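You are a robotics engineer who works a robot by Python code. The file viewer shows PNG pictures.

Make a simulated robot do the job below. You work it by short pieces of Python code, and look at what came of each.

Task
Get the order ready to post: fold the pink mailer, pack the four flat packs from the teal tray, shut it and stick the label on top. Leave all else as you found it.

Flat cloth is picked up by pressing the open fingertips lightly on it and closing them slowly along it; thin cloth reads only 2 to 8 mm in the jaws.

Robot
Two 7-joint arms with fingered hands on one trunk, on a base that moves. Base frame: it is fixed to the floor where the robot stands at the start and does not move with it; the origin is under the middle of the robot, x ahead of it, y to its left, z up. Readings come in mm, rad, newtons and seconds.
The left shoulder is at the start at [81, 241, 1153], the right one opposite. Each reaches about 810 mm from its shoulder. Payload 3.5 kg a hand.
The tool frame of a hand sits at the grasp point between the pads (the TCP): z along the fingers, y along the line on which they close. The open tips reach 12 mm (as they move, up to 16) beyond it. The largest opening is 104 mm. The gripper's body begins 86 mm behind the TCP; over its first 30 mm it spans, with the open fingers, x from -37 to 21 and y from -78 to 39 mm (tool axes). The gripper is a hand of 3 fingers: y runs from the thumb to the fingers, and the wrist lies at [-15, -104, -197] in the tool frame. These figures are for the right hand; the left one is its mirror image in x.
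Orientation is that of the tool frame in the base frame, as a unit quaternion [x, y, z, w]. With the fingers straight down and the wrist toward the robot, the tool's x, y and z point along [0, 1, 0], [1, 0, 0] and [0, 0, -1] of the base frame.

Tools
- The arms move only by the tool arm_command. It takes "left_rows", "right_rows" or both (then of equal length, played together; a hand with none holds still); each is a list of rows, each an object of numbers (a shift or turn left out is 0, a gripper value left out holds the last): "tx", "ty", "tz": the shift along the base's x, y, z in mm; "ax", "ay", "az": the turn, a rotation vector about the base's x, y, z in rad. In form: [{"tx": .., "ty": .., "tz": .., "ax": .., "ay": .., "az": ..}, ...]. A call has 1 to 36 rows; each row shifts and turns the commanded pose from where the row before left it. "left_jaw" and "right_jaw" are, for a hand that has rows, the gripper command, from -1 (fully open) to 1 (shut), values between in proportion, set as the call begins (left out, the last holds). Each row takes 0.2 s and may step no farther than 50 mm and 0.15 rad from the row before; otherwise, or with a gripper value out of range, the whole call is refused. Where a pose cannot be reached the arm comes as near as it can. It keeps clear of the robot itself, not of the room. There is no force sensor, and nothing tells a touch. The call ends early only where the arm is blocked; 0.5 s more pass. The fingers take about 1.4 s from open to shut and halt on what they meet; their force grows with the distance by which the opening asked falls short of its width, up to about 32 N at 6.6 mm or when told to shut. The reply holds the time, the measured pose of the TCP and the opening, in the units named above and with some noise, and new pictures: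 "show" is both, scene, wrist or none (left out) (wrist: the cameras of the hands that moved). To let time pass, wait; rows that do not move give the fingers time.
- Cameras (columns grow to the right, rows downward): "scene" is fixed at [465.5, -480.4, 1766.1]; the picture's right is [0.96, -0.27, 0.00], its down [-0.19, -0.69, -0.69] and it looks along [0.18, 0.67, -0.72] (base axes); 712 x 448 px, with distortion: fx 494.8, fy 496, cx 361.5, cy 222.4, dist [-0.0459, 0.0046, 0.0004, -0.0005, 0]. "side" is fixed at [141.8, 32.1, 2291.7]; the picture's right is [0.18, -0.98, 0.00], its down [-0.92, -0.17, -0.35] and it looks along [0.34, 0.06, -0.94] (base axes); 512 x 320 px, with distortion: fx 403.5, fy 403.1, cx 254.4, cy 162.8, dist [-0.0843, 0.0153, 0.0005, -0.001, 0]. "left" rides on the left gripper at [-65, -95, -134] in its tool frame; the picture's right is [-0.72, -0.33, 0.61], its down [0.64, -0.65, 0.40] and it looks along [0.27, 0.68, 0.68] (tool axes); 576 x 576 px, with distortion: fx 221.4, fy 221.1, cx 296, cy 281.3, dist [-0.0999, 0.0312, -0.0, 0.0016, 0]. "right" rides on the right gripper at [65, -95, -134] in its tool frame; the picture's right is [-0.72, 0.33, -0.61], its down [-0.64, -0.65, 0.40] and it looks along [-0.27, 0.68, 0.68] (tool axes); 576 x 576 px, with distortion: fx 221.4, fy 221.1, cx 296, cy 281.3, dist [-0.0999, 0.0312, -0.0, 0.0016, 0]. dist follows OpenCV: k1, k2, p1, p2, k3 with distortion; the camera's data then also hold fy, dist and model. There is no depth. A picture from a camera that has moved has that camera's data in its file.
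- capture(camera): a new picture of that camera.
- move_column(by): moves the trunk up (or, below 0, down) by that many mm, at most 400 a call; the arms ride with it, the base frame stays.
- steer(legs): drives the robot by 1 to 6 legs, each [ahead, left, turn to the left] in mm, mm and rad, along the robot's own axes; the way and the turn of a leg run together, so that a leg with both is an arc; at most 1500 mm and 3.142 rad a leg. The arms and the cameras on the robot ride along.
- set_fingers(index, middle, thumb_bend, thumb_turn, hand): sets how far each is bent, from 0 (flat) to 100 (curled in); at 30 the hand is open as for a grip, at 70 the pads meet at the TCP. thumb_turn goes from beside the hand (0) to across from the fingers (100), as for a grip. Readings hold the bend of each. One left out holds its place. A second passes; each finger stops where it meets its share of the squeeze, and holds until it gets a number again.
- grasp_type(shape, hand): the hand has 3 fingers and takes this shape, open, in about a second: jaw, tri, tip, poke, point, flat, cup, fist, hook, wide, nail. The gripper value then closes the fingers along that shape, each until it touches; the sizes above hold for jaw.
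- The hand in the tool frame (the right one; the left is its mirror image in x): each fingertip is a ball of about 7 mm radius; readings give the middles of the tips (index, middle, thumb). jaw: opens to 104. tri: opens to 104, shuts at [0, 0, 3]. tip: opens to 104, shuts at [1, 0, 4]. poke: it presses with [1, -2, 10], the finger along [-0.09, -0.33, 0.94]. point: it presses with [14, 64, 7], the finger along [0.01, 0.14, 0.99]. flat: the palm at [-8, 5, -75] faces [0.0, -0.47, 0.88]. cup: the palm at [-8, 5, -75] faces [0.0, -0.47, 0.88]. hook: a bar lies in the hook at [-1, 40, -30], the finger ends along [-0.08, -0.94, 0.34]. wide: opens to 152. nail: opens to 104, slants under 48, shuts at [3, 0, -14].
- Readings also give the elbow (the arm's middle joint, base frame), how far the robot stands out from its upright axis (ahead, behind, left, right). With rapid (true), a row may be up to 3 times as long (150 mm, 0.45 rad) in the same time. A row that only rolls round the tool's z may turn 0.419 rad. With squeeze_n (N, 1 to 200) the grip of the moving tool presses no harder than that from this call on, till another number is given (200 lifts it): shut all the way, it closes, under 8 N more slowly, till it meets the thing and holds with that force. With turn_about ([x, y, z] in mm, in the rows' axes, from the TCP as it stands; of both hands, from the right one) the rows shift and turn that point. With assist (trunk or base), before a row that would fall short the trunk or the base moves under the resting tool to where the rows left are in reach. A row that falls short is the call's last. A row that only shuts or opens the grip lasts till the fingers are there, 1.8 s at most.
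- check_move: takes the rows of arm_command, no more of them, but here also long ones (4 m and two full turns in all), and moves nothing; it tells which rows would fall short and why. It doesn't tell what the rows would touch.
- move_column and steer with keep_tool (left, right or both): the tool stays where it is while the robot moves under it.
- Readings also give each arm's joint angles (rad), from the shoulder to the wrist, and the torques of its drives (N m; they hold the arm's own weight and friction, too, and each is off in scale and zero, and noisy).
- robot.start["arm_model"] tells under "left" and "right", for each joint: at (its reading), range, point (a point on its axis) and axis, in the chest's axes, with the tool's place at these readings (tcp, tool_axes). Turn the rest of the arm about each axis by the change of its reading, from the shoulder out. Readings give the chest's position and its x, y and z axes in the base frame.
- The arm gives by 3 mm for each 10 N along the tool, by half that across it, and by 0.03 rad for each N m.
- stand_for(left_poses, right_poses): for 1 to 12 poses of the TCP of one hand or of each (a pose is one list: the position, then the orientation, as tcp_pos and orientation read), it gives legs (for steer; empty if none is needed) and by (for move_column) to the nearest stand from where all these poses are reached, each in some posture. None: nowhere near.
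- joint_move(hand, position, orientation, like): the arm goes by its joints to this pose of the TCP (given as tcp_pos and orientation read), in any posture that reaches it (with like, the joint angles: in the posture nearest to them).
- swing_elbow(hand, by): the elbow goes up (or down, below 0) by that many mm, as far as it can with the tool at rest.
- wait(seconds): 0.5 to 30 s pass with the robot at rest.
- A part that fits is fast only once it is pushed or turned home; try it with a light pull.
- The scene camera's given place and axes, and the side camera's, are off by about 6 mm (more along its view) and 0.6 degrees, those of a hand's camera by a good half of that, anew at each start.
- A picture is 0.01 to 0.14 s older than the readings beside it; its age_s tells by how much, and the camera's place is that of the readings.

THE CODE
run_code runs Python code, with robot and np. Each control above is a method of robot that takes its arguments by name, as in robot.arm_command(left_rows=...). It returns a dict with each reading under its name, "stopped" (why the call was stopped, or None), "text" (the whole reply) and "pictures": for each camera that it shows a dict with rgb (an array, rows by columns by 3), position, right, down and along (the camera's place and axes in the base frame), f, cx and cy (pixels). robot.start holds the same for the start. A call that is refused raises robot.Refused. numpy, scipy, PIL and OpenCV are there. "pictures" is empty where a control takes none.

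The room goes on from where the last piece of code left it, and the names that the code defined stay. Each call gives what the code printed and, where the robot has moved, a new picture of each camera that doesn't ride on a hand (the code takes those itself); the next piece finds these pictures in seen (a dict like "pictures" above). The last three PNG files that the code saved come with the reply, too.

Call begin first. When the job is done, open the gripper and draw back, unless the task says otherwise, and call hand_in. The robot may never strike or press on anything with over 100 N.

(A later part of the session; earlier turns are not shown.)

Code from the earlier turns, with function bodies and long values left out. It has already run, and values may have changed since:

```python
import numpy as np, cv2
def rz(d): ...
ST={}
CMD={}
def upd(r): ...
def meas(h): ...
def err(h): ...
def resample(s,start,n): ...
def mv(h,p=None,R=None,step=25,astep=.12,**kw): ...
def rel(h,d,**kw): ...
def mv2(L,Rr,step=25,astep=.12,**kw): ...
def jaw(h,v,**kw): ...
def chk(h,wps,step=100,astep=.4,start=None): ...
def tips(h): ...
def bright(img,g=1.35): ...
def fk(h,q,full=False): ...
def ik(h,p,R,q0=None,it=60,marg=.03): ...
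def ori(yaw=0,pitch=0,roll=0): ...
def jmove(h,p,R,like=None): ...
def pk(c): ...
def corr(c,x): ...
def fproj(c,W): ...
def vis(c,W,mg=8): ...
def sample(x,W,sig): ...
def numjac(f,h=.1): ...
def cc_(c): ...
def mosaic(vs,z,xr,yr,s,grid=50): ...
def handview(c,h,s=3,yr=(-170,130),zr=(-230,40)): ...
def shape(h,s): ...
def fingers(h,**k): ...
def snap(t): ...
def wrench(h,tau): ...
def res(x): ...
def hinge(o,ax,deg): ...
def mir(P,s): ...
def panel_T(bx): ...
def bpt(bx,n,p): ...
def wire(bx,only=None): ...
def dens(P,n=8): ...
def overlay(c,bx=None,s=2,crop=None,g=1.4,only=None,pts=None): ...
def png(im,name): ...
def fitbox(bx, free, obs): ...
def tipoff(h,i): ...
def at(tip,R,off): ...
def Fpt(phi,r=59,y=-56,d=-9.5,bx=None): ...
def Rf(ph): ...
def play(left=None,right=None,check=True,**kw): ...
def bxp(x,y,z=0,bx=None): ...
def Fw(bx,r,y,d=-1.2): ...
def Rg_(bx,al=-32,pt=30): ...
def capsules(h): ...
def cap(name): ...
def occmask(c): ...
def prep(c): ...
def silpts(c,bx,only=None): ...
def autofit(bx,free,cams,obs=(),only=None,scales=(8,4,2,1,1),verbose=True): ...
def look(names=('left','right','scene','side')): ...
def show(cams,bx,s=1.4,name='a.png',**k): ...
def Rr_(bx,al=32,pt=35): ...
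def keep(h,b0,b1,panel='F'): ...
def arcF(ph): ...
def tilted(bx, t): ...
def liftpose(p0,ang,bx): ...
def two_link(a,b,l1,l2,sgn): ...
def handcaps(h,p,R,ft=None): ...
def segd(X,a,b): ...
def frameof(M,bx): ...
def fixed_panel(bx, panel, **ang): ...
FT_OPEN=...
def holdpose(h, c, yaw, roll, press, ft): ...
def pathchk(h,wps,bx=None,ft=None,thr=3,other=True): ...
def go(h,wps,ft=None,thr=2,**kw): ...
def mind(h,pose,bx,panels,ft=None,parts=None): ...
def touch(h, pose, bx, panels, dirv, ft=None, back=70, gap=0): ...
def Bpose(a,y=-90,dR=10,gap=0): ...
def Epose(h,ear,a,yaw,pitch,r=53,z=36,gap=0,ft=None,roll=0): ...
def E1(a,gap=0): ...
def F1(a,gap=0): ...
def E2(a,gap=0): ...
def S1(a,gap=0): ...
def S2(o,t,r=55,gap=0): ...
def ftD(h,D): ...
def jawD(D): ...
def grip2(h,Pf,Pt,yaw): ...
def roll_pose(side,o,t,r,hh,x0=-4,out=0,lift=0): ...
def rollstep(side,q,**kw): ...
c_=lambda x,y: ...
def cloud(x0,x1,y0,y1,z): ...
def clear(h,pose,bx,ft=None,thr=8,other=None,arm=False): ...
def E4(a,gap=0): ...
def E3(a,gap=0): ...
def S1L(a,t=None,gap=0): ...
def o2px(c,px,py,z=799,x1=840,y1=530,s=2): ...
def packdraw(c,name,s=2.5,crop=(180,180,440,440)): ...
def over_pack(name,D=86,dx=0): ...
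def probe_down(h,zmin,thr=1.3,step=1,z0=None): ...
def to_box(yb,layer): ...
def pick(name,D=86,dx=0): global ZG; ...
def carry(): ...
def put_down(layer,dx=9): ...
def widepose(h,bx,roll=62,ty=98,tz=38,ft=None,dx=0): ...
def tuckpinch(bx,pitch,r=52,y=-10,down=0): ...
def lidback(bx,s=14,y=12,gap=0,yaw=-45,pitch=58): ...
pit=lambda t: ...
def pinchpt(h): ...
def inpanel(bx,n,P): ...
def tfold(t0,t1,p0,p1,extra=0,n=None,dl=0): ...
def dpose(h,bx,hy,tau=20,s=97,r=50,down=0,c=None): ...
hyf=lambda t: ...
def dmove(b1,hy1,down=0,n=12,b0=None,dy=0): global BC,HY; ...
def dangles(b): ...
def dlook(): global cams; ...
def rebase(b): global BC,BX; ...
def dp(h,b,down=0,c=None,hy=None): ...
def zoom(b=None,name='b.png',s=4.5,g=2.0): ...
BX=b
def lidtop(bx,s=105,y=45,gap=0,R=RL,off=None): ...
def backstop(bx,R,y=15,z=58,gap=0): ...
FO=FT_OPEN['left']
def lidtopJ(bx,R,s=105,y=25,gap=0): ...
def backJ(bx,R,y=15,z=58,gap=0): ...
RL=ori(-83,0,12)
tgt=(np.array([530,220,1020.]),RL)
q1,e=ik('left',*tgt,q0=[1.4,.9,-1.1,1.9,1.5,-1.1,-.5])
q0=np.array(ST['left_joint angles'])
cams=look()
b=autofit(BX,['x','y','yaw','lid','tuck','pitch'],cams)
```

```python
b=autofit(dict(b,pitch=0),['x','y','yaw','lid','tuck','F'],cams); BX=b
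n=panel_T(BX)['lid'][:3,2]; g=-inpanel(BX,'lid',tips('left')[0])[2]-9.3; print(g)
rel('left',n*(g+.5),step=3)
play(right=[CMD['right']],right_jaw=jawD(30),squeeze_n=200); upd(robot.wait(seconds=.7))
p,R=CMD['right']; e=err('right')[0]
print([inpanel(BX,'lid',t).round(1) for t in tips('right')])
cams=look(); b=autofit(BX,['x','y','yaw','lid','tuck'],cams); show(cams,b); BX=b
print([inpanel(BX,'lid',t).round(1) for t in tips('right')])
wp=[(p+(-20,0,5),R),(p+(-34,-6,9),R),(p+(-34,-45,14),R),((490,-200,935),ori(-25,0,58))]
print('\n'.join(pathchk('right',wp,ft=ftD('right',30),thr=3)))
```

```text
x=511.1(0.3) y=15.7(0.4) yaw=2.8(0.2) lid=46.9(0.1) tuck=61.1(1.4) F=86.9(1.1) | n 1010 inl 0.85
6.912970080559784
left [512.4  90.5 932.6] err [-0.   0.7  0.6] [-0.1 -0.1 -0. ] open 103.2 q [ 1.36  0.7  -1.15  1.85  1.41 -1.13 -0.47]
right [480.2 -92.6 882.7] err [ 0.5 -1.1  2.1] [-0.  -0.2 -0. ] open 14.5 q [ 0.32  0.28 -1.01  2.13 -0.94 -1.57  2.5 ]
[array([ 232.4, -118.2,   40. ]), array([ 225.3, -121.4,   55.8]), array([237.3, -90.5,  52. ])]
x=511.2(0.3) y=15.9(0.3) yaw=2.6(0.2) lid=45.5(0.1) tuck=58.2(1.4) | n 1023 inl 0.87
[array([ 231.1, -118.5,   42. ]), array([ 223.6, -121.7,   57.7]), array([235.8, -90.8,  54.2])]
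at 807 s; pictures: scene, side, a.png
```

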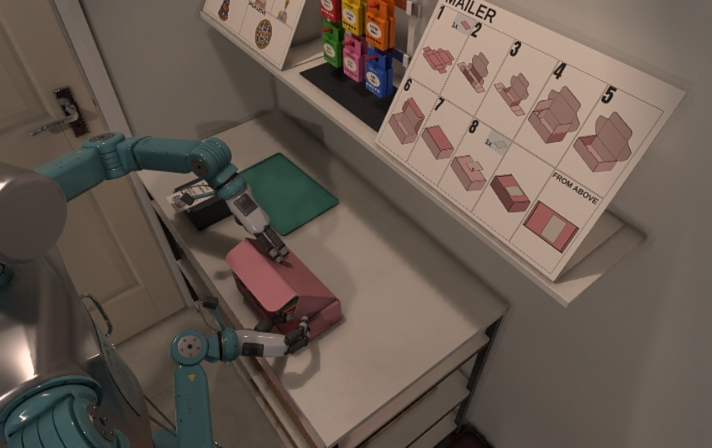

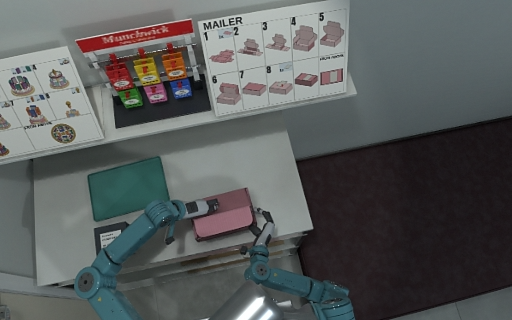

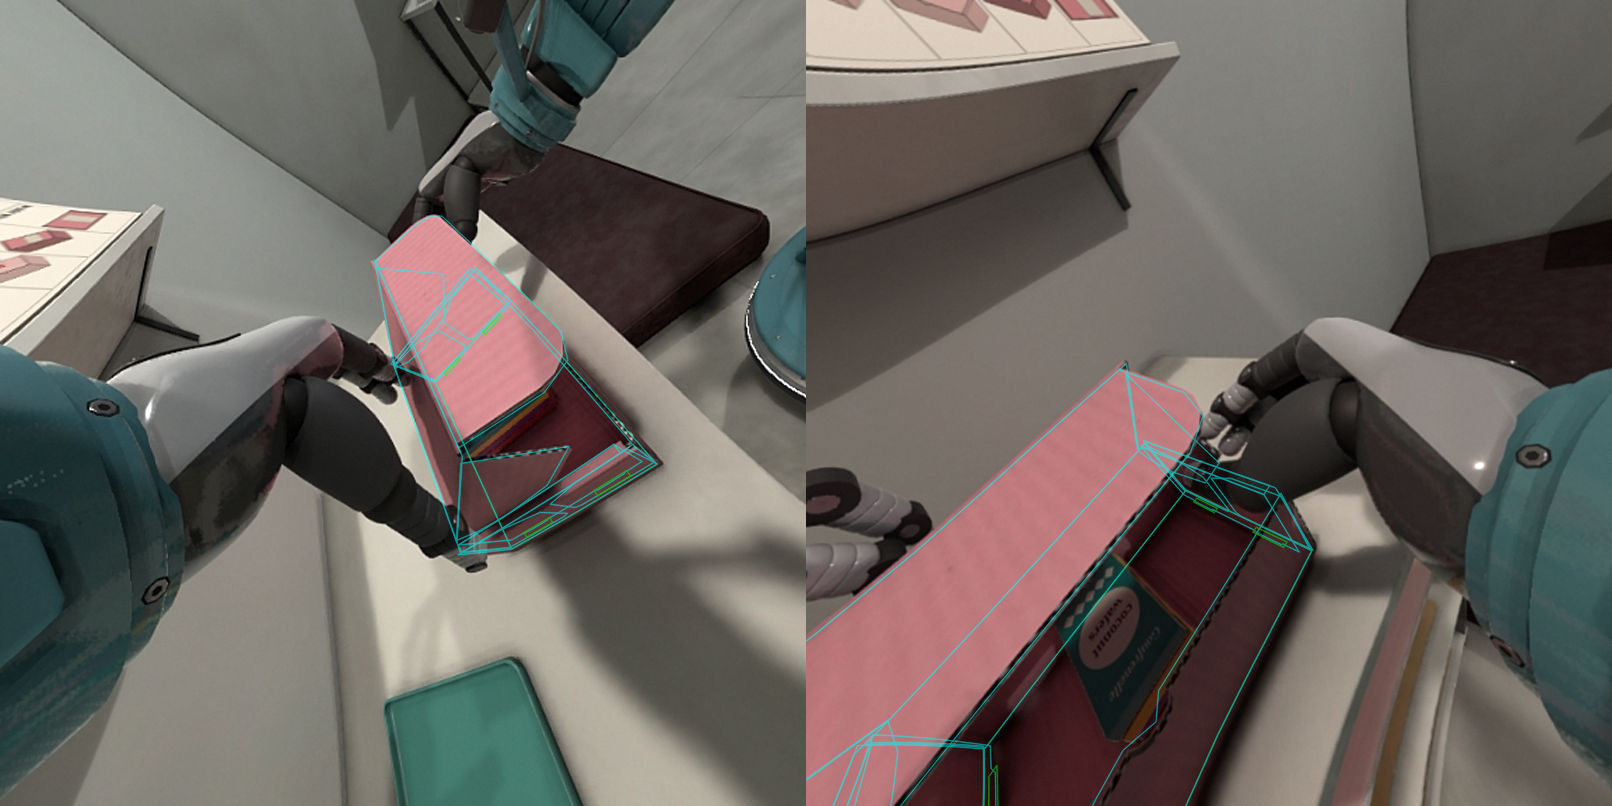

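```python
go('right',wp,ft=ftD('right',30),thr=0,step=10)
jaw('right',jawD(76)); FR=np.array(ST['right_fingertips']); print(FR)
from scipy.optimize import brentq
def tuckgrip(bx,r=38,y=-22,yaw=18,fgap=4,tgap=0,ft=None):
    ft=FR if ft is None else ft
    T_=bpt(bx,'tuck',(275+r,y,-9.3-tgap))
    def po(p): R=ori(bx['yaw']+yaw,p); return (T_-R@ft[2],R)
    def f(p):
        P_,R=po(p); return min(-inpanel(bx,'lid',P_+R@ft[i])[2]-9.3 for i in(0,1))-fgap
    p=brentq(f,-45,70); return po(p),p
q=[1.5,.6,-1.2,1.9,.8,-1.5,1.]
for t,a in[(58,45.5),(70,48),(85,52),(100,55),(106,57),(106,63),(104,69)]:
    bb=dict(BX,tuck=t,lid=a); po,p=tuckgrip(bb); q,e=ik('right',*po,q0=q)
    print(t,a,po[0],round(p,1),round(e,3),q.round(1),clear('right',po,bb,FR,thr=6,other=CMD['left'] if t==58 else backJ(BX,RL,y=0)))
```

```text
right [ 489.7 -202.   936. ] err [-0.3 -2.   1. ] [ 0.  -0.1  0.2] open 14.8 q [ 0.5   1.29 -0.73  2.34  0.21 -0.62  2.25]
right [ 489.6 -202.1  936.7] err [-0.4 -2.1  1.7] [-0.2  0.   0. ] open 62.1 q [ 0.5   1.29 -0.73  2.34  0.21 -0.62  2.25]
[[  5.4  37.3   4.2]
 [-10.   37.2   4. ]
 [  0.5 -39.2   3.1]]
58 45.5 [481.8   4.2 945.5] -7.9 0.0 [ 1.5  0.3 -1.3  1.9  0.9 -1.6  1.1] idx2/OTHER_mid2:-16 idx1/OTHER_mid1:-9 idx2/OTHER_mid1:-6 idx1/OTHER_mid2:-6 mid2/OTHER_mid2:0 thT/tuck:1 idx2/OTHER_idx2:1 idxT/OTHER_idx2:3
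70 48 [479.1   4.1 936.4] -0.5 0.0 [ 1.4  0.4 -1.3  2.   0.8 -1.6  1.1] thT/tuck:1 idxT/lid:4
85 52 [477.7   3.8 923. ] 7.7 0.0 [ 1.4  0.4 -1.4  2.1  0.6 -1.5  1.2] thT/tuck:1 idxT/lid:4
100 55 [481.    3.7 911.5] 12.6 0.0 [ 1.3  0.4 -1.4  2.1  0.4 -1.5  1.3] thT/tuck:1 idxT/lid:4
106 57 [482.6   3.6 905.7] 14.5 0.0 [ 1.3  0.4 -1.4  2.1  0.4 -1.5  1.3] thT/tuck:1 idxT/lid:4
106 63 [478.   3. 895.] 19.9 0.0 [ 1.3  0.5 -1.5  2.2  0.2 -1.4  1.3] thT/tuck:1 idxT/lid:4
104 69 [473.3   2.2 884.4] 25.4 0.0 [ 1.2  0.5 -1.6  2.2 -0.  -1.4  1.4] thT/tuck:1 thT/F:3 idxT/lid:4
at 812 s; pictures: scene, side
```

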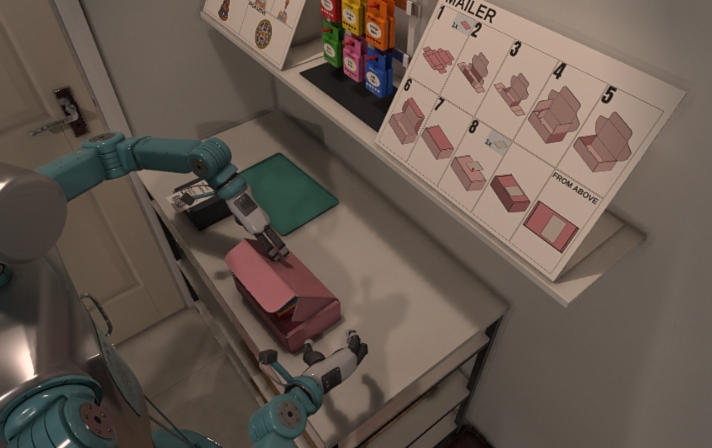

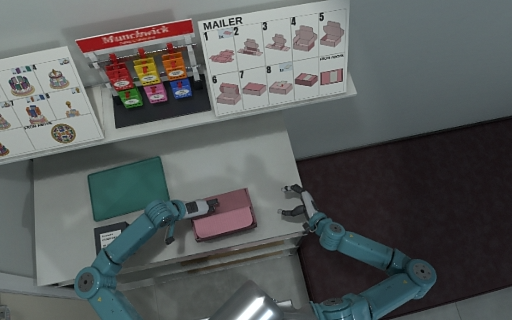

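```python
TG=dict(y=-40,yaw=6,r=38)
for yaw in(-90,-88,-86,-84):
    R=ori(yaw,0,14); po=backJ(BX,R,y=-48,z=56); q,e=ik('left',*po); print(yaw,po[0],round(e,3),q.round(1),clear('left',po,BX,FO,thr=7))
BS=backJ(BX,ori(-88,0,14),y=-48,z=56)
q=[1.5,.6,-1.2,1.9,.8,-1.5,1.]
for t,a in[(58,45.5),(58,45.6),(85,52),(106,57),(104,69)]:
    bb=dict(BX,tuck=t,lid=a); po,p=tuckgrip(bb,**TG); q,e=ik('right',*po,q0=q)
    print(t,a,po[0],round(p,1),round(e,3),q.round(1),clear('right',po,bb,FR,thr=10,other=CMD['left'] if a==45.5 else BS))
po,p=tuckgrip(BX,**TG); up_=(po[0]+(0,-10,45),po[1])
tgt=(np.array([490,-150,1010.]),ori(15,-5)); q1,e=ik('right',*tgt,q0=[1.5,.6,-1.2,1.9,.8,-1.5,1.]); q0=np.array(ST['right_joint angles']); print(q0,q1,e)
for u in np.linspace(0,1,9):
    po=fk('right',q0+(q1-q0)*u); print(po[0].round(),clear('right',po,BX,FR,thr=30,other=CMD['left']))
```

```text
-90 [601.4  28.7 843.6] 0.0 [ 1.3  0.3 -1.2  1.2  1.5 -1.  -1. ] idx2/B:0 idx2/lid:0 idxT/B:5
-88 [599.4  28.9 843.6] 0.0 [ 1.3  0.3 -1.2  1.2  1.4 -1.  -0.9] idx2/B:0 idx2/lid:0 idxT/B:5 cam/lid:5 th1/B:6 th1/lid:6 cam/dL:6
-86 [597.4  28.9 843.6] 0.0 [ 1.3  0.3 -1.2  1.3  1.4 -1.  -0.8] idx2/B:0 idx2/lid:0 cam/lid:1 th1/lid:2 th1/B:2 cam/dL:3 cam/tuck:3 thT/B:5
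-84 [599.1  29.1 843.6] 0.0 [ 1.3  0.4 -1.2  1.3  1.4 -1.  -0.8] cam/lid:0 cam/tuck:1 cam/dL:2 th1/lid:2 th1/B:2 idx2/B:4 idx2/lid:4 thT/B:5
58 45.5 [484.5 -21.8 943.7] -10.6 0.0 [ 1.5  0.3 -1.2  1.9  0.9 -1.7  1.2] thT/tuck:1 idxT/lid:4 midT/lid:6 idx1/OTHER_mid1:16
58 45.6 [484.3 -21.8 943.5] -10.5 0.0 [ 1.5  0.3 -1.2  1.9  0.9 -1.7  1.2] thT/tuck:1 idxT/lid:4 midT/lid:6
85 52 [480.8 -22.  921.2] 5.0 0.0 [ 1.4  0.4 -1.4  2.1  0.6 -1.7  1.4] thT/tuck:1 idxT/lid:4 midT/lid:6
106 57 [485.7 -21.9 904.2] 12.1 0.0 [ 1.3  0.4 -1.5  2.1  0.4 -1.6  1.4] thT/tuck:1 idxT/lid:4 midT/lid:5
104 69 [476.2 -22.6 883.5] 23.9 0.0 [ 1.3  0.4 -1.6  2.2  0.  -1.6  1.6] thT/tuck:1 thT/F:3 idxT/lid:4 midT/lid:5
[ 0.5  1.3 -0.7  2.3  0.2 -0.6  2.2] [ 1.5  0.8 -1.1  2.1  1.1 -1.6  0.9] 0.0003479605068516524
[ 488. -201.  937.] 
[ 508. -202.  940.] 
[ 521. -198.  943.] 
[ 529. -190.  947.] 
[ 531. -180.  954.] 
[ 527. -168.  963.] 
[ 519. -159.  975.] 
[ 506. -152.  991.] 
[ 490. -150. 1010.]
at 812 s; pictures: none, as the robot has not moved
```

```python
jmove('right',*tgt,like=q1)
cams=look(); b=autofit(BX,['x','y','yaw','lid','tuck'],cams); BX=b
po,p=tuckgrip(BX,**TG,tgap=5,fgap=5)
go('right',[(po[0]+(0,-10,45),po[1]),po],ft=FR,step=12)
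cams=look(); b=autofit(BX,['x','y','yaw','lid','tuck'],cams); show(cams,b); BX=b
print(inpanel(b,'tuck',tips('right')[2]),[inpanel(b,'lid',t).round(1) for t in tips('right')[:2]])
for yaw,pitch,roll in[(-90,0,10),(-90,8,10),(-88,8,8),(-90,12,14)]:
    R=ori(yaw,pitch,roll); po=backJ(BX,R,y=-28,z=56); q,e=ik('left',*po); print(yaw,pitch,roll,po[0],round(e,3),q.round(1),clear('left',po,BX,FO,thr=14))
```

```text
right err [ 0.6  0.4 -1. ] [-0.1 -0.4 -0.2] [1.534, 0.766, -1.093, 2.108, 1.126, -1.627, 0.951]
x=509.7(0.3) y=16.6(0.4) yaw=2.8(0.2) lid=46.1(0.2) tuck=61.4(1.1) | n 937 inl 0.87
right [479.7 -22.5 945.2] err [-1.1 -1.3 -0. ] [ 0.1 -0.3  0.1] open 62.3 q [ 1.5   0.34 -1.28  1.9   0.94 -1.71  1.26]
x=509.4(0.4) y=16.9(0.3) yaw=3.2(0.2) lid=46.1(0.2) tuck=62.1(1.0) | n 659 inl 0.81
[314.  -41.1 -14.9] [array([242.9, -28.8, -13.7]), array([242. , -44.1, -14.9])]
-90 0 10 [598.   50.5 843.3] 0.0 [ 1.3  0.4 -1.2  1.2  1.5 -1.1 -1. ] idx2/B:0 idx2/lid:0 idxT/B:4 th1/B:11 th1/lid:11 idxT/lid:12 idx1/lid:13
-90 8 10 [599.3  50.3 835.4] 0.0 [ 1.3  0.4 -1.1  1.1  1.7 -1.  -1.2] idx2/B:0 idx2/lid:0 idxT/B:4 th1/B:10 th1/lid:10 idxT/lid:12 idx1/lid:13
-88 8 8 [596.6  50.5 835.2] 0.001 [ 1.3  0.4 -1.1  1.1  1.7 -1.  -1.1] idx2/B:0 idx2/lid:0 idxT/B:4 th1/B:6 th1/lid:6 th1/dL:11 idxT/lid:11 thT/B:12
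-90 12 14 [601.8  49.9 832. ] 0.0 [ 1.2  0.4 -1.1  1.2  1.7 -1.  -1.3] idx2/B:0 idx2/lid:0 idxT/B:5 th1/B:10 th1/lid:10 idx1/lid:11 idxT/lid:12
at 819 s; pictures: scene, side, a.png
```

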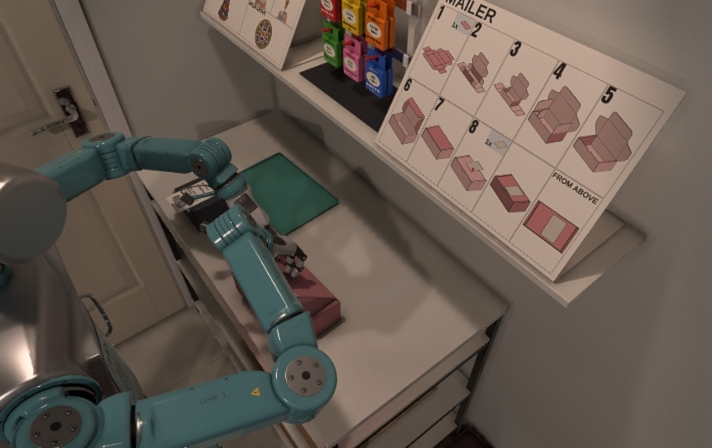

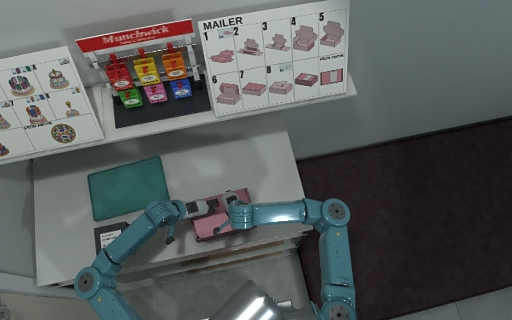

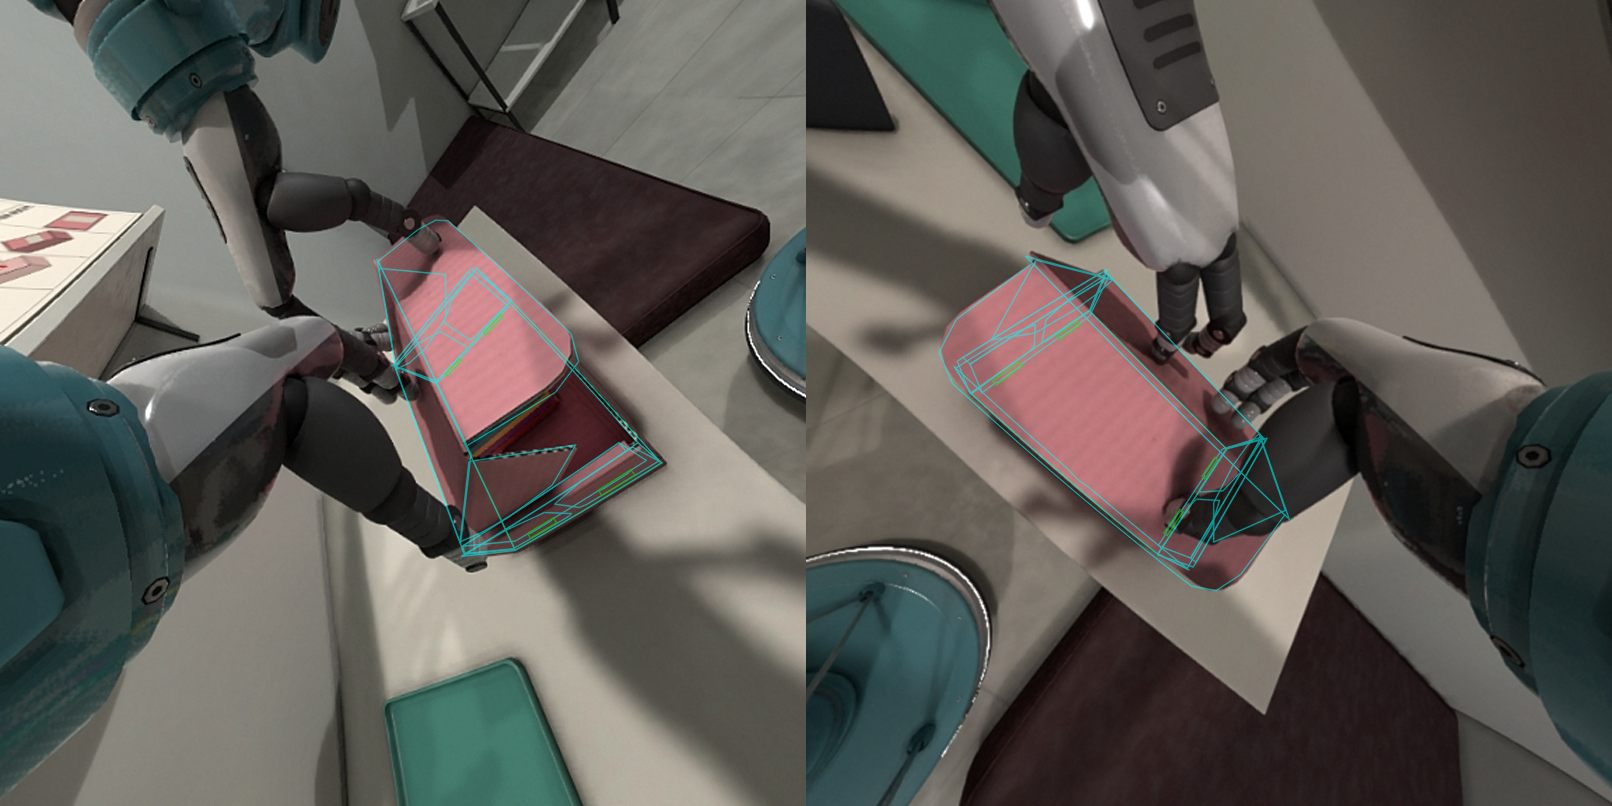

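```python
BR=np.array([-1,-1.3,0.])
def tg(bx,**k):
    (p,R),_=tuckgrip(bx,**{**TG,**k}); return (p-BR,R)
BC=dict(BX,tuck=66,lid=47)
mv('right',*tg(BC,fgap=0),step=3)
RB=ori(-89,6,10); BS=backJ(BX,RB,y=-28,z=56,gap=1)
p,R=CMD['left']; n=panel_T(BX)['lid'][:3,2]
wp=[(p-n*15,R),(np.r_[BS[0][0]+12,p[1],915],RB),(BS[0]+(10,0,45),RB),(BS[0]+(8,0,0),RB)]
go('left',wp,ft=FO,thr=1,step=15)
cams=look(); b=autofit(BC,['x','y','yaw','lid','tuck'],cams); show(cams,b)
print([inpanel(b,'base',t).round(1) for t in tips('left')],mind('left',meas('left'),b,['B','lid']))
```

```text
right [482.8 -20.4 935.8] err [ 0.5 -0.5  0.4] [-0.   0.1 -0.3] open 62.8 q [ 1.48  0.34 -1.3   1.89  0.92 -1.69  1.25]
left [605.2  50.1 836.9] err [-1.7 -0.5 -0.5] [-0.   0.1  0.1] open 98.1 q [ 1.27  0.34 -1.12  1.09  1.62 -1.05 -1.14]
x=507.8(0.3) y=17.3(0.2) yaw=3.3(0.3) lid=47.1(0.1) tuck=70.9(1.2) | n 790 inl 0.82
[array([ 91.4, -26. ,  54.2]), array([107.3, -32.7,  57.6]), array([103.3,  85.7,  45. ])] 8.872275296753976
at 826 s; pictures: scene, side, a.png
```

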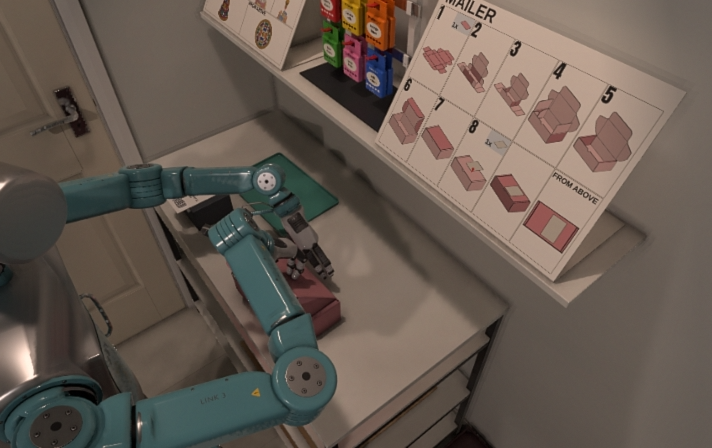

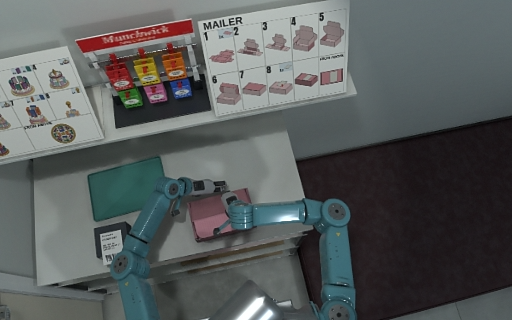

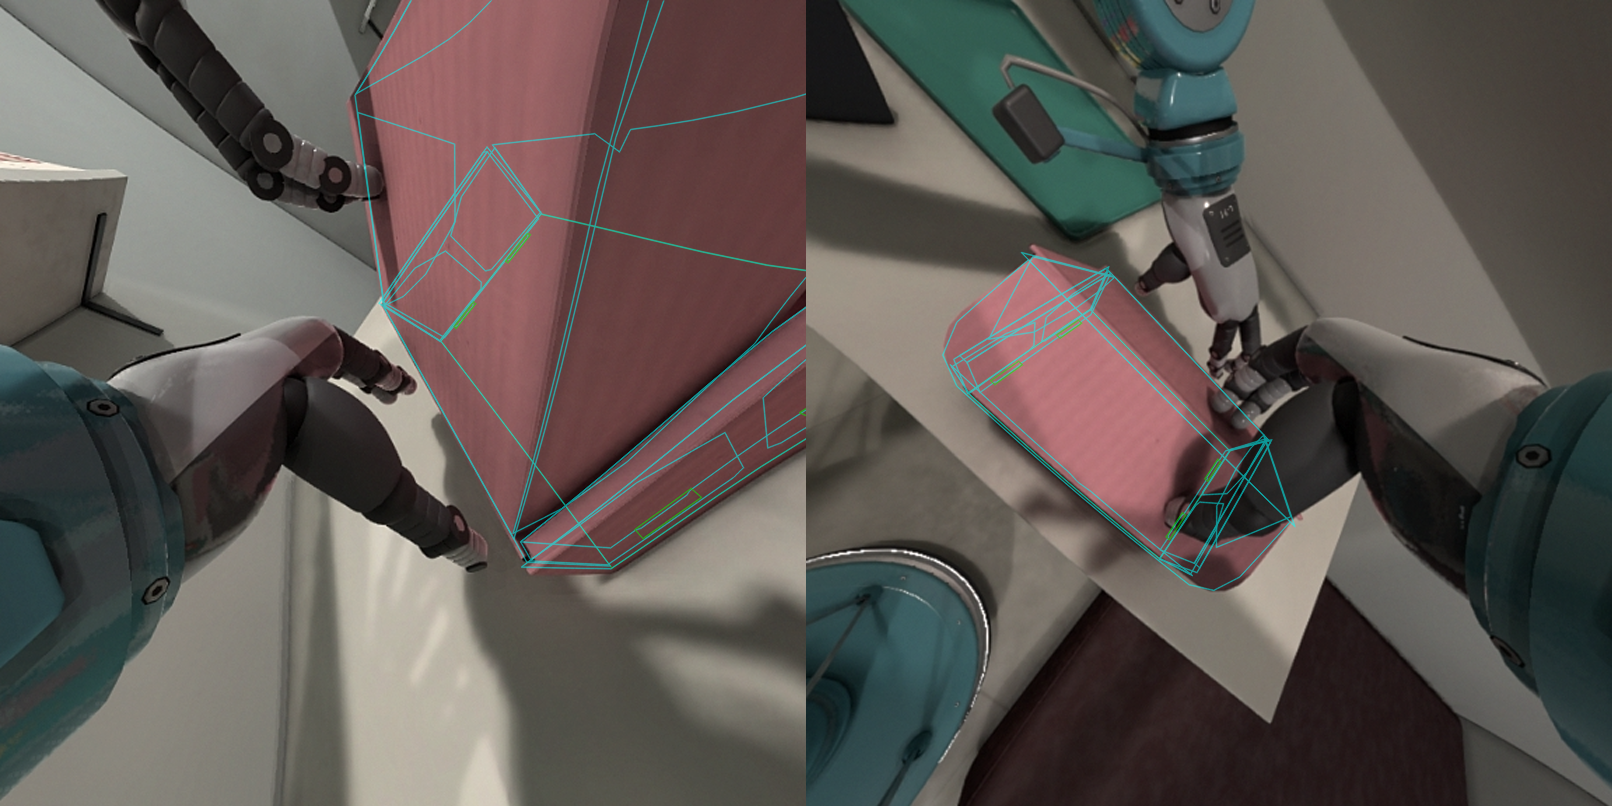

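```python
rel('left',(-8.5,-.5,0),step=3); print(clear('left',meas('left'),b,thr=14))
BC=dict(b,tuck=68)
def tmove(b1,n=12,**k):
    global BC
    b0=BC; S=[]
    for u in np.linspace(0,1,n+1)[1:]:
        bb={kk:b0[kk]+(b1.get(kk,b0[kk])-b0[kk])*u for kk in b0}; S.append(tg(bb,**k))
    play(right=S); BC=bb; print('L',err('left')[0],'R ft',ST['right_fingertips'])
tmove(dict(tuck=95,lid=53),n=16,fgap=1)
cams=look(); b=autofit(BC,['x','y','yaw','lid','tuck'],cams); show(cams,b)
print(inpanel(b,'tuck',tips('right')[2]),[inpanel(b,'lid',t).round(1) for t in tips('right')[:2]])
```

```text
left [598.1  49.3 837.7] err [-0.3 -0.8  0.3] [ 0.2 -0.1  0. ] open 98.1 q [ 1.26  0.37 -1.13  1.15  1.6  -1.04 -1.1 ]
idx2/B:2 idx2/lid:2 idxT/B:6 th1/B:10 th1/lid:10 idx1/lid:14 idxT/lid:14
right [482.4 -19.  913.8] err [0.2 0.4 0.6] [0.  0.1 0.1] open 62.3 q [ 1.42  0.4  -1.42  2.08  0.6  -1.63  1.4 ]
L [-0.1 -0.8  0.6] R ft [[5.9, 37.3, 3.2], [-10.0, 37.2, 4.0], [-0.3, -41.2, 2.7]]
x=511.5(0.3) y=18.0(0.2) yaw=3.8(0.2) lid=57.6(0.2) tuck=81.0(1.2) | n 789 inl 0.85
[305.7 -39.3  -8.3] [array([225.4, -25.4, -16.8]), array([223.7, -41.3, -16.9])]
at 831 s; pictures: scene, side, a.png
```

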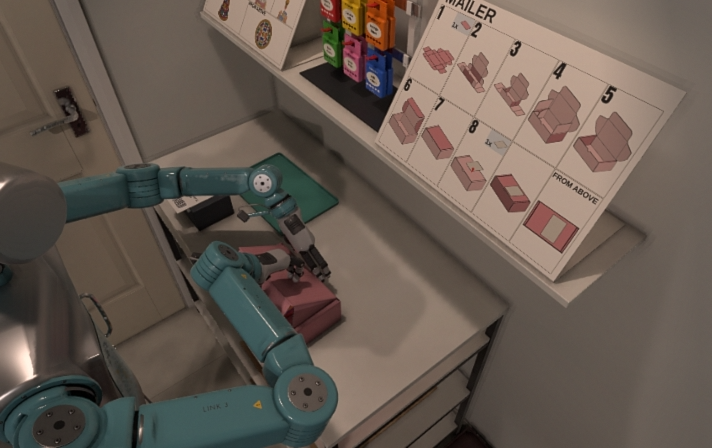

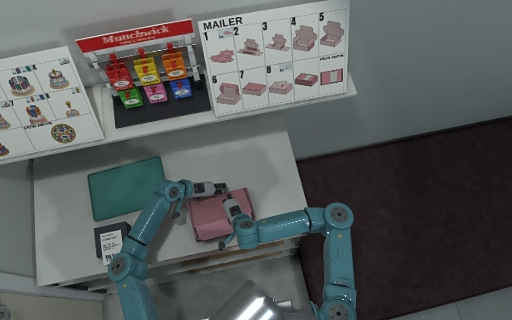

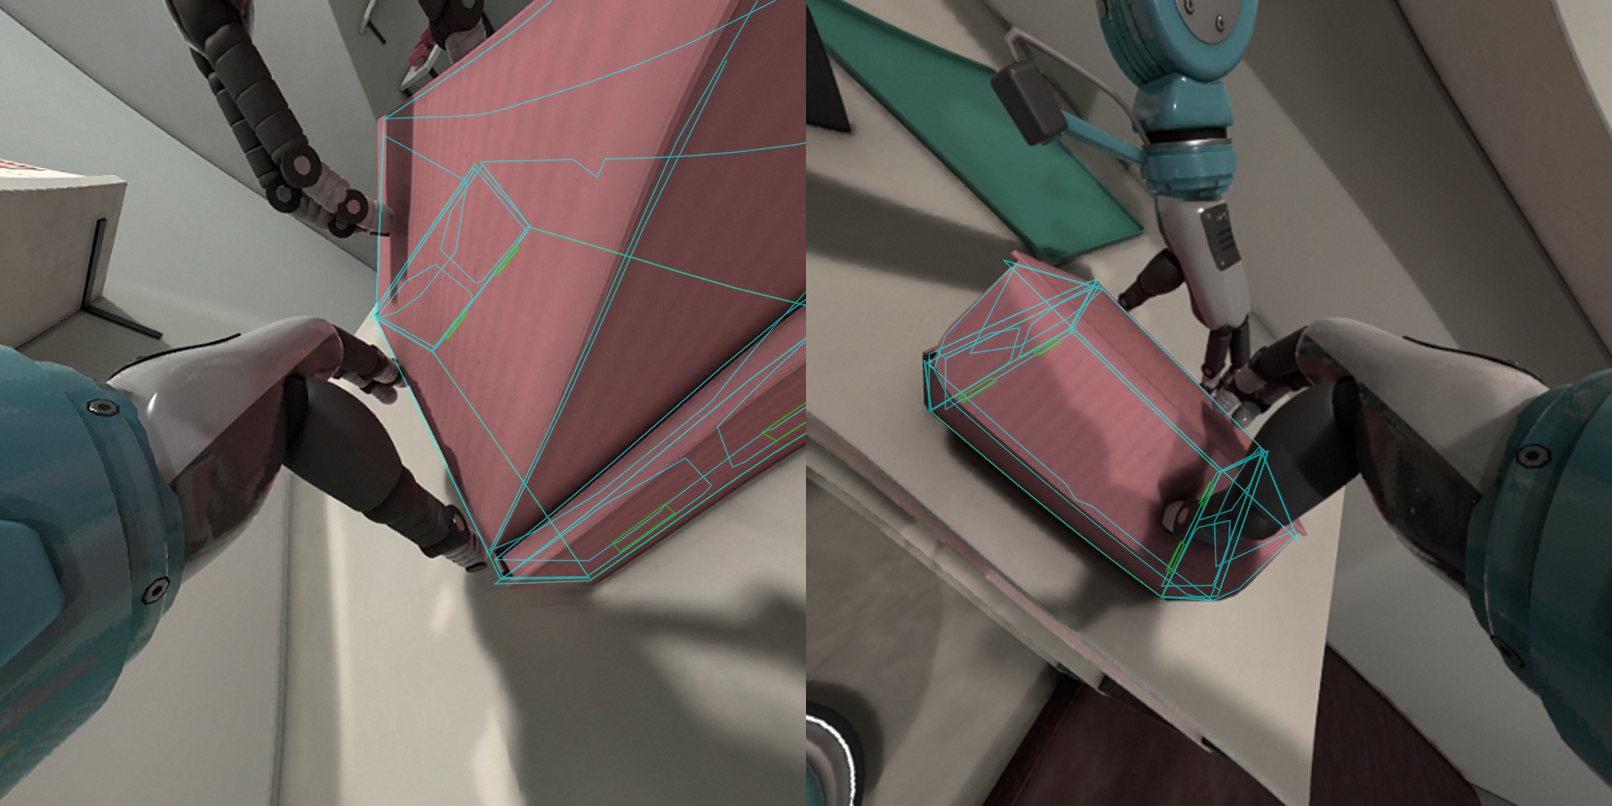

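```python
BC=dict(b); TG.update(r=31,y=-39.3,yaw=6-(b['yaw']-3.3))
BR=tips('right')[2]-(CMD['right'][0]+CMD['right'][1]@FR[2])+ (bpt(b,'tuck',(306,-39.3,-9.3))-tips('right')[2]); print(BR)
print(tg(BC,fgap=7.5)[0],CMD['right'][0],tuckgrip(BC,**TG,fgap=7.5)[1])
tmove(dict(tuck=100,lid=55.5),n=12,fgap=6)
cams=look(); b=autofit(BC,['x','y','yaw','lid','tuck'],cams); show(cams,b)
print(inpanel(b,'tuck',tips('right')[2]),[inpanel(b,'lid',t).round(1) for t in tips('right')[:2]])
```

```text
[-2.6 -0.8  1.2]
[482.  -19.5 914.3] [482.2 -19.4 913.2] 6.255881592775211
right [489.8 -19.7 910.5] err [-1.2 -0.8 -0.3] [-0.1  0.   0.2] open 64.4 q [ 1.42  0.4  -1.43  2.06  0.57 -1.6   1.38]
L [-0.3  0.6  0.2] R ft [[5.9, 37.3, 3.2], [-10.0, 37.2, 4.0], [-0.2, -38.2, 2.4]]
x=513.2(0.2) y=18.3(0.3) yaw=4.1(0.2) lid=55.2(0.2) tuck=100.0(2.1) | n 795 inl 0.86
[307.2 -40.   -8.5] [array([220.1, -26.9, -14. ]), array([218.4, -42.7, -14.2])]
at 834 s; pictures: scene, side, a.png
```

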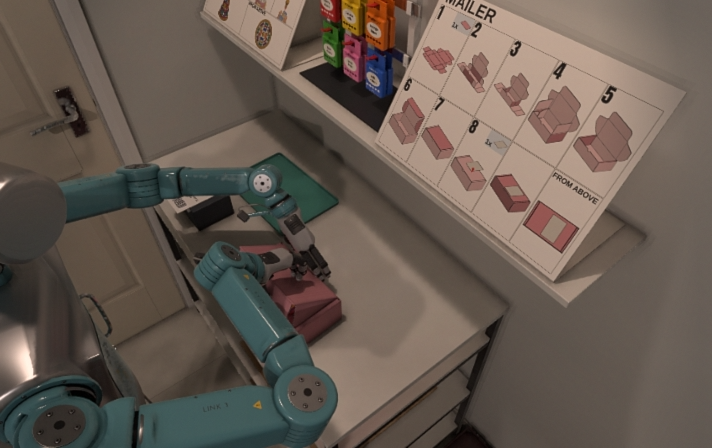

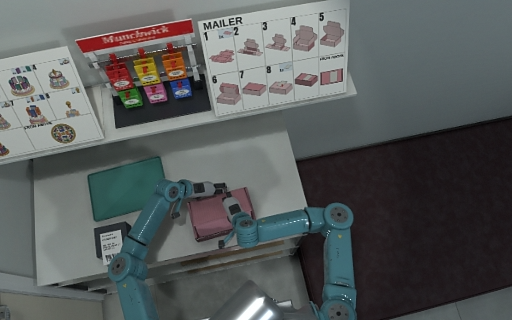

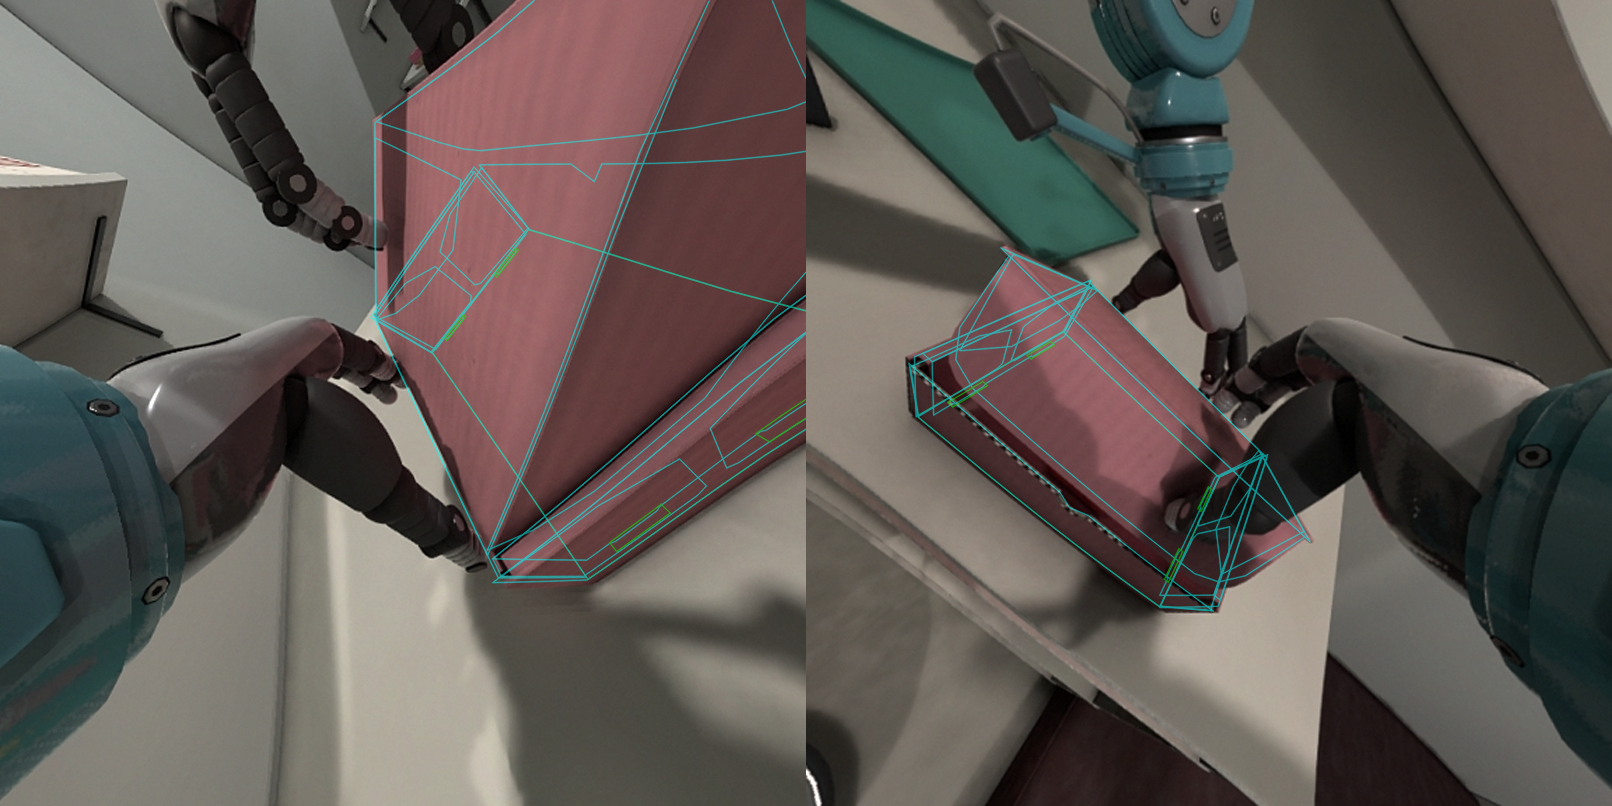

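```python
def zr(b,name='b.png',crop=(55,160,385,460),s=2.7,g=2.3,only=('tuck','F','lid')):
    c=cams[1]; png(np.hstack([overlay(c,None,s,crop,g=g),overlay(c,b,s,crop,g=g,only=only)]),name)
zr(b)
print(cams[1]['position']-bxp(0,0,0,b))
for t in(92,96,100,104):
    bb=dict(b,tuck=t); print(t,[fproj(cams[1],bpt(bb,'tuck',(339,y,-2.3))[None])[0].round(1) for y in(60,0,-60)],inpanel(bb,'base',bpt(bb,'tuck',(339,0,-2.3))).round(1))
print([fproj(cams[1],bpt(b,'F',(-140.5,y,0))[None])[0].round(1) for y in(60,20,-60)],inpanel(b,'base',bpt(b,'F',(-140.5,20,0))))
```

```text
[-140.4    9.   252.6]
92 [array([126.6, 299.3]), array([196.7, 358.6]), array([260. , 408.5])] [-78.8  -0.   93.7]
96 [array([131. , 297.3]), array([199. , 355.2]), array([260.5, 404.1])] [-75.   -0.   91.3]
100 [array([135.5, 295.1]), array([201.4, 351.6]), array([261.3, 399.7])] [-71.1  -0.   89.2]
104 [array([139.9, 292.8]), array([204., 348.]), array([262.3, 395.3])] [-67.   -0.   87.3]
[array([129. , 307.4]), array([171., 343.]), array([248.3, 404.6])] [-73.3  20.   70.9]
at 834 s; pictures: b.png
```

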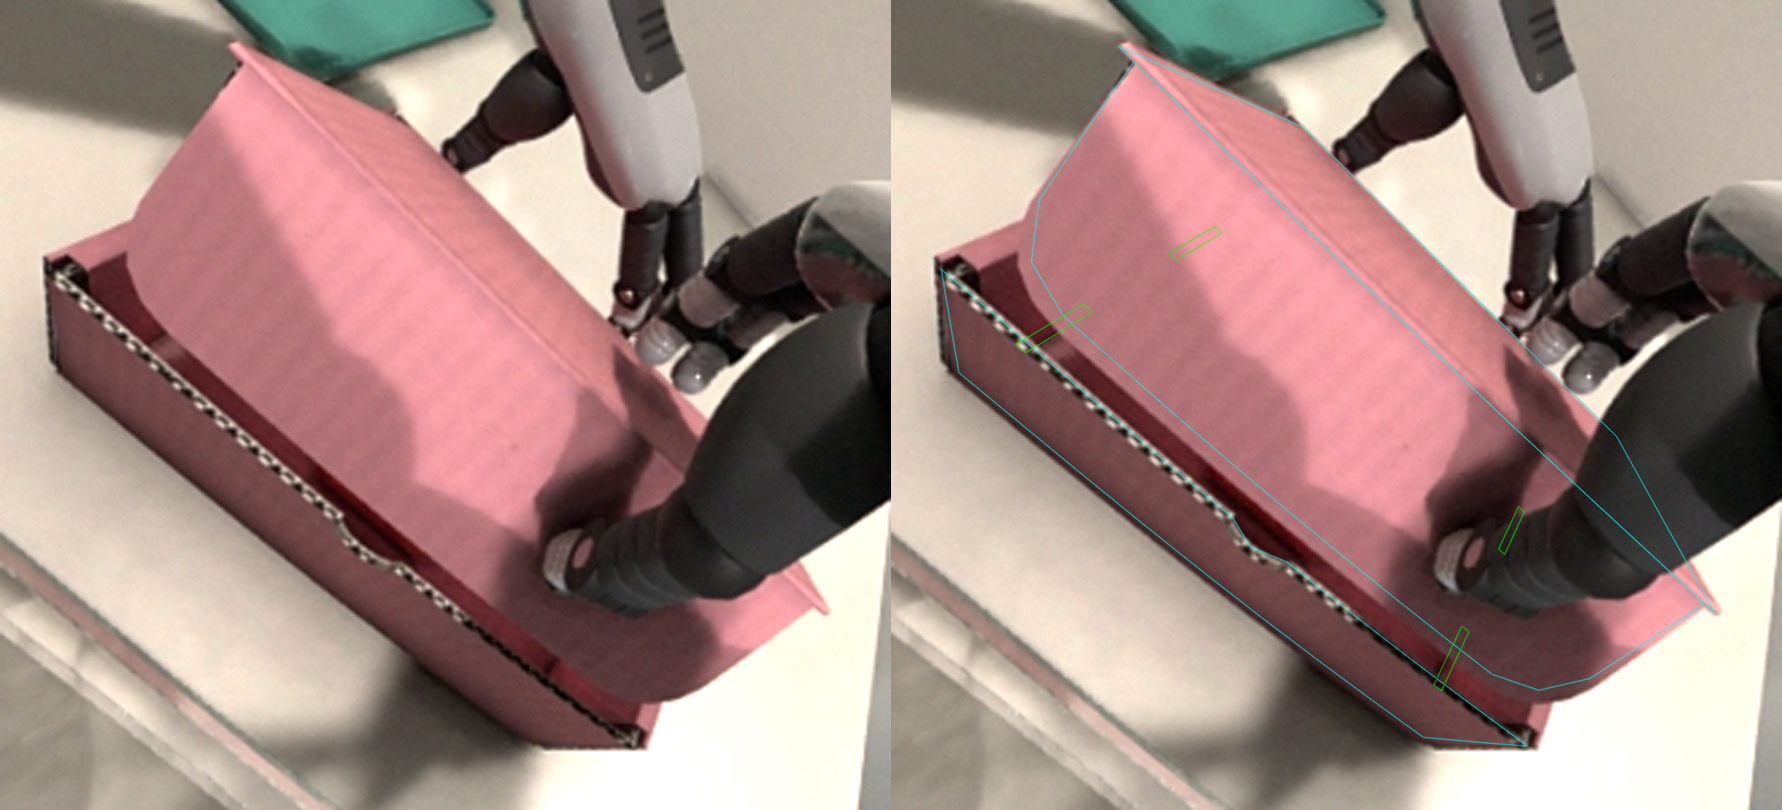

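```python
tmove(dict(tuck=107,lid=56),n=5,fgap=4)
tmove(dict(tuck=107,lid=62),n=6,fgap=2)
cams=look(); b=autofit(dict(BC,x=513.5),['x','y','yaw','lid'],cams); show(cams,b); zr(b)
print(inpanel(b,'tuck',tips('right')[2]),[inpanel(b,'lid',t).round(1) for t in tips('right')[:2]])
print(inpanel(b,'base',bpt(b,'tuck',(339,0,-2.3))).round(1))
```

```text
right [491.2 -19.2 907.5] err [-2.7 -0.5  1. ] [0.  0.1 0.3] open 64.6 q [ 1.41  0.4  -1.42  2.03  0.59 -1.59  1.36]
L [ 0.7 -1.5  1.6] R ft [[5.9, 37.3, 3.2], [-10.0, 37.2, 4.0], [-0.4, -39.8, 3.8]]
right [487.6 -19.2 896.4] err [-1.4 -0.1  1. ] [-0.1  0.1  0.2] open 63.0 q [ 1.39  0.41 -1.48  2.08  0.48 -1.58  1.43]
L [0.4 0.1 1.9] R ft [[5.9, 37.3, 3.2], [-10.0, 37.2, 4.0], [0.1, -39.6, 3.1]]
x=512.5(0.2) y=17.7(0.2) yaw=4.2(0.2) lid=61.7(0.1) | n 930 inl 0.81
[306.9 -38.4  -9.7] [array([213.6, -25.6, -11.4]), array([211.9, -41.4, -11.4])]
[-64.8  -0.   71. ]
at 837 s; pictures: scene, side, a.png, b.png
```

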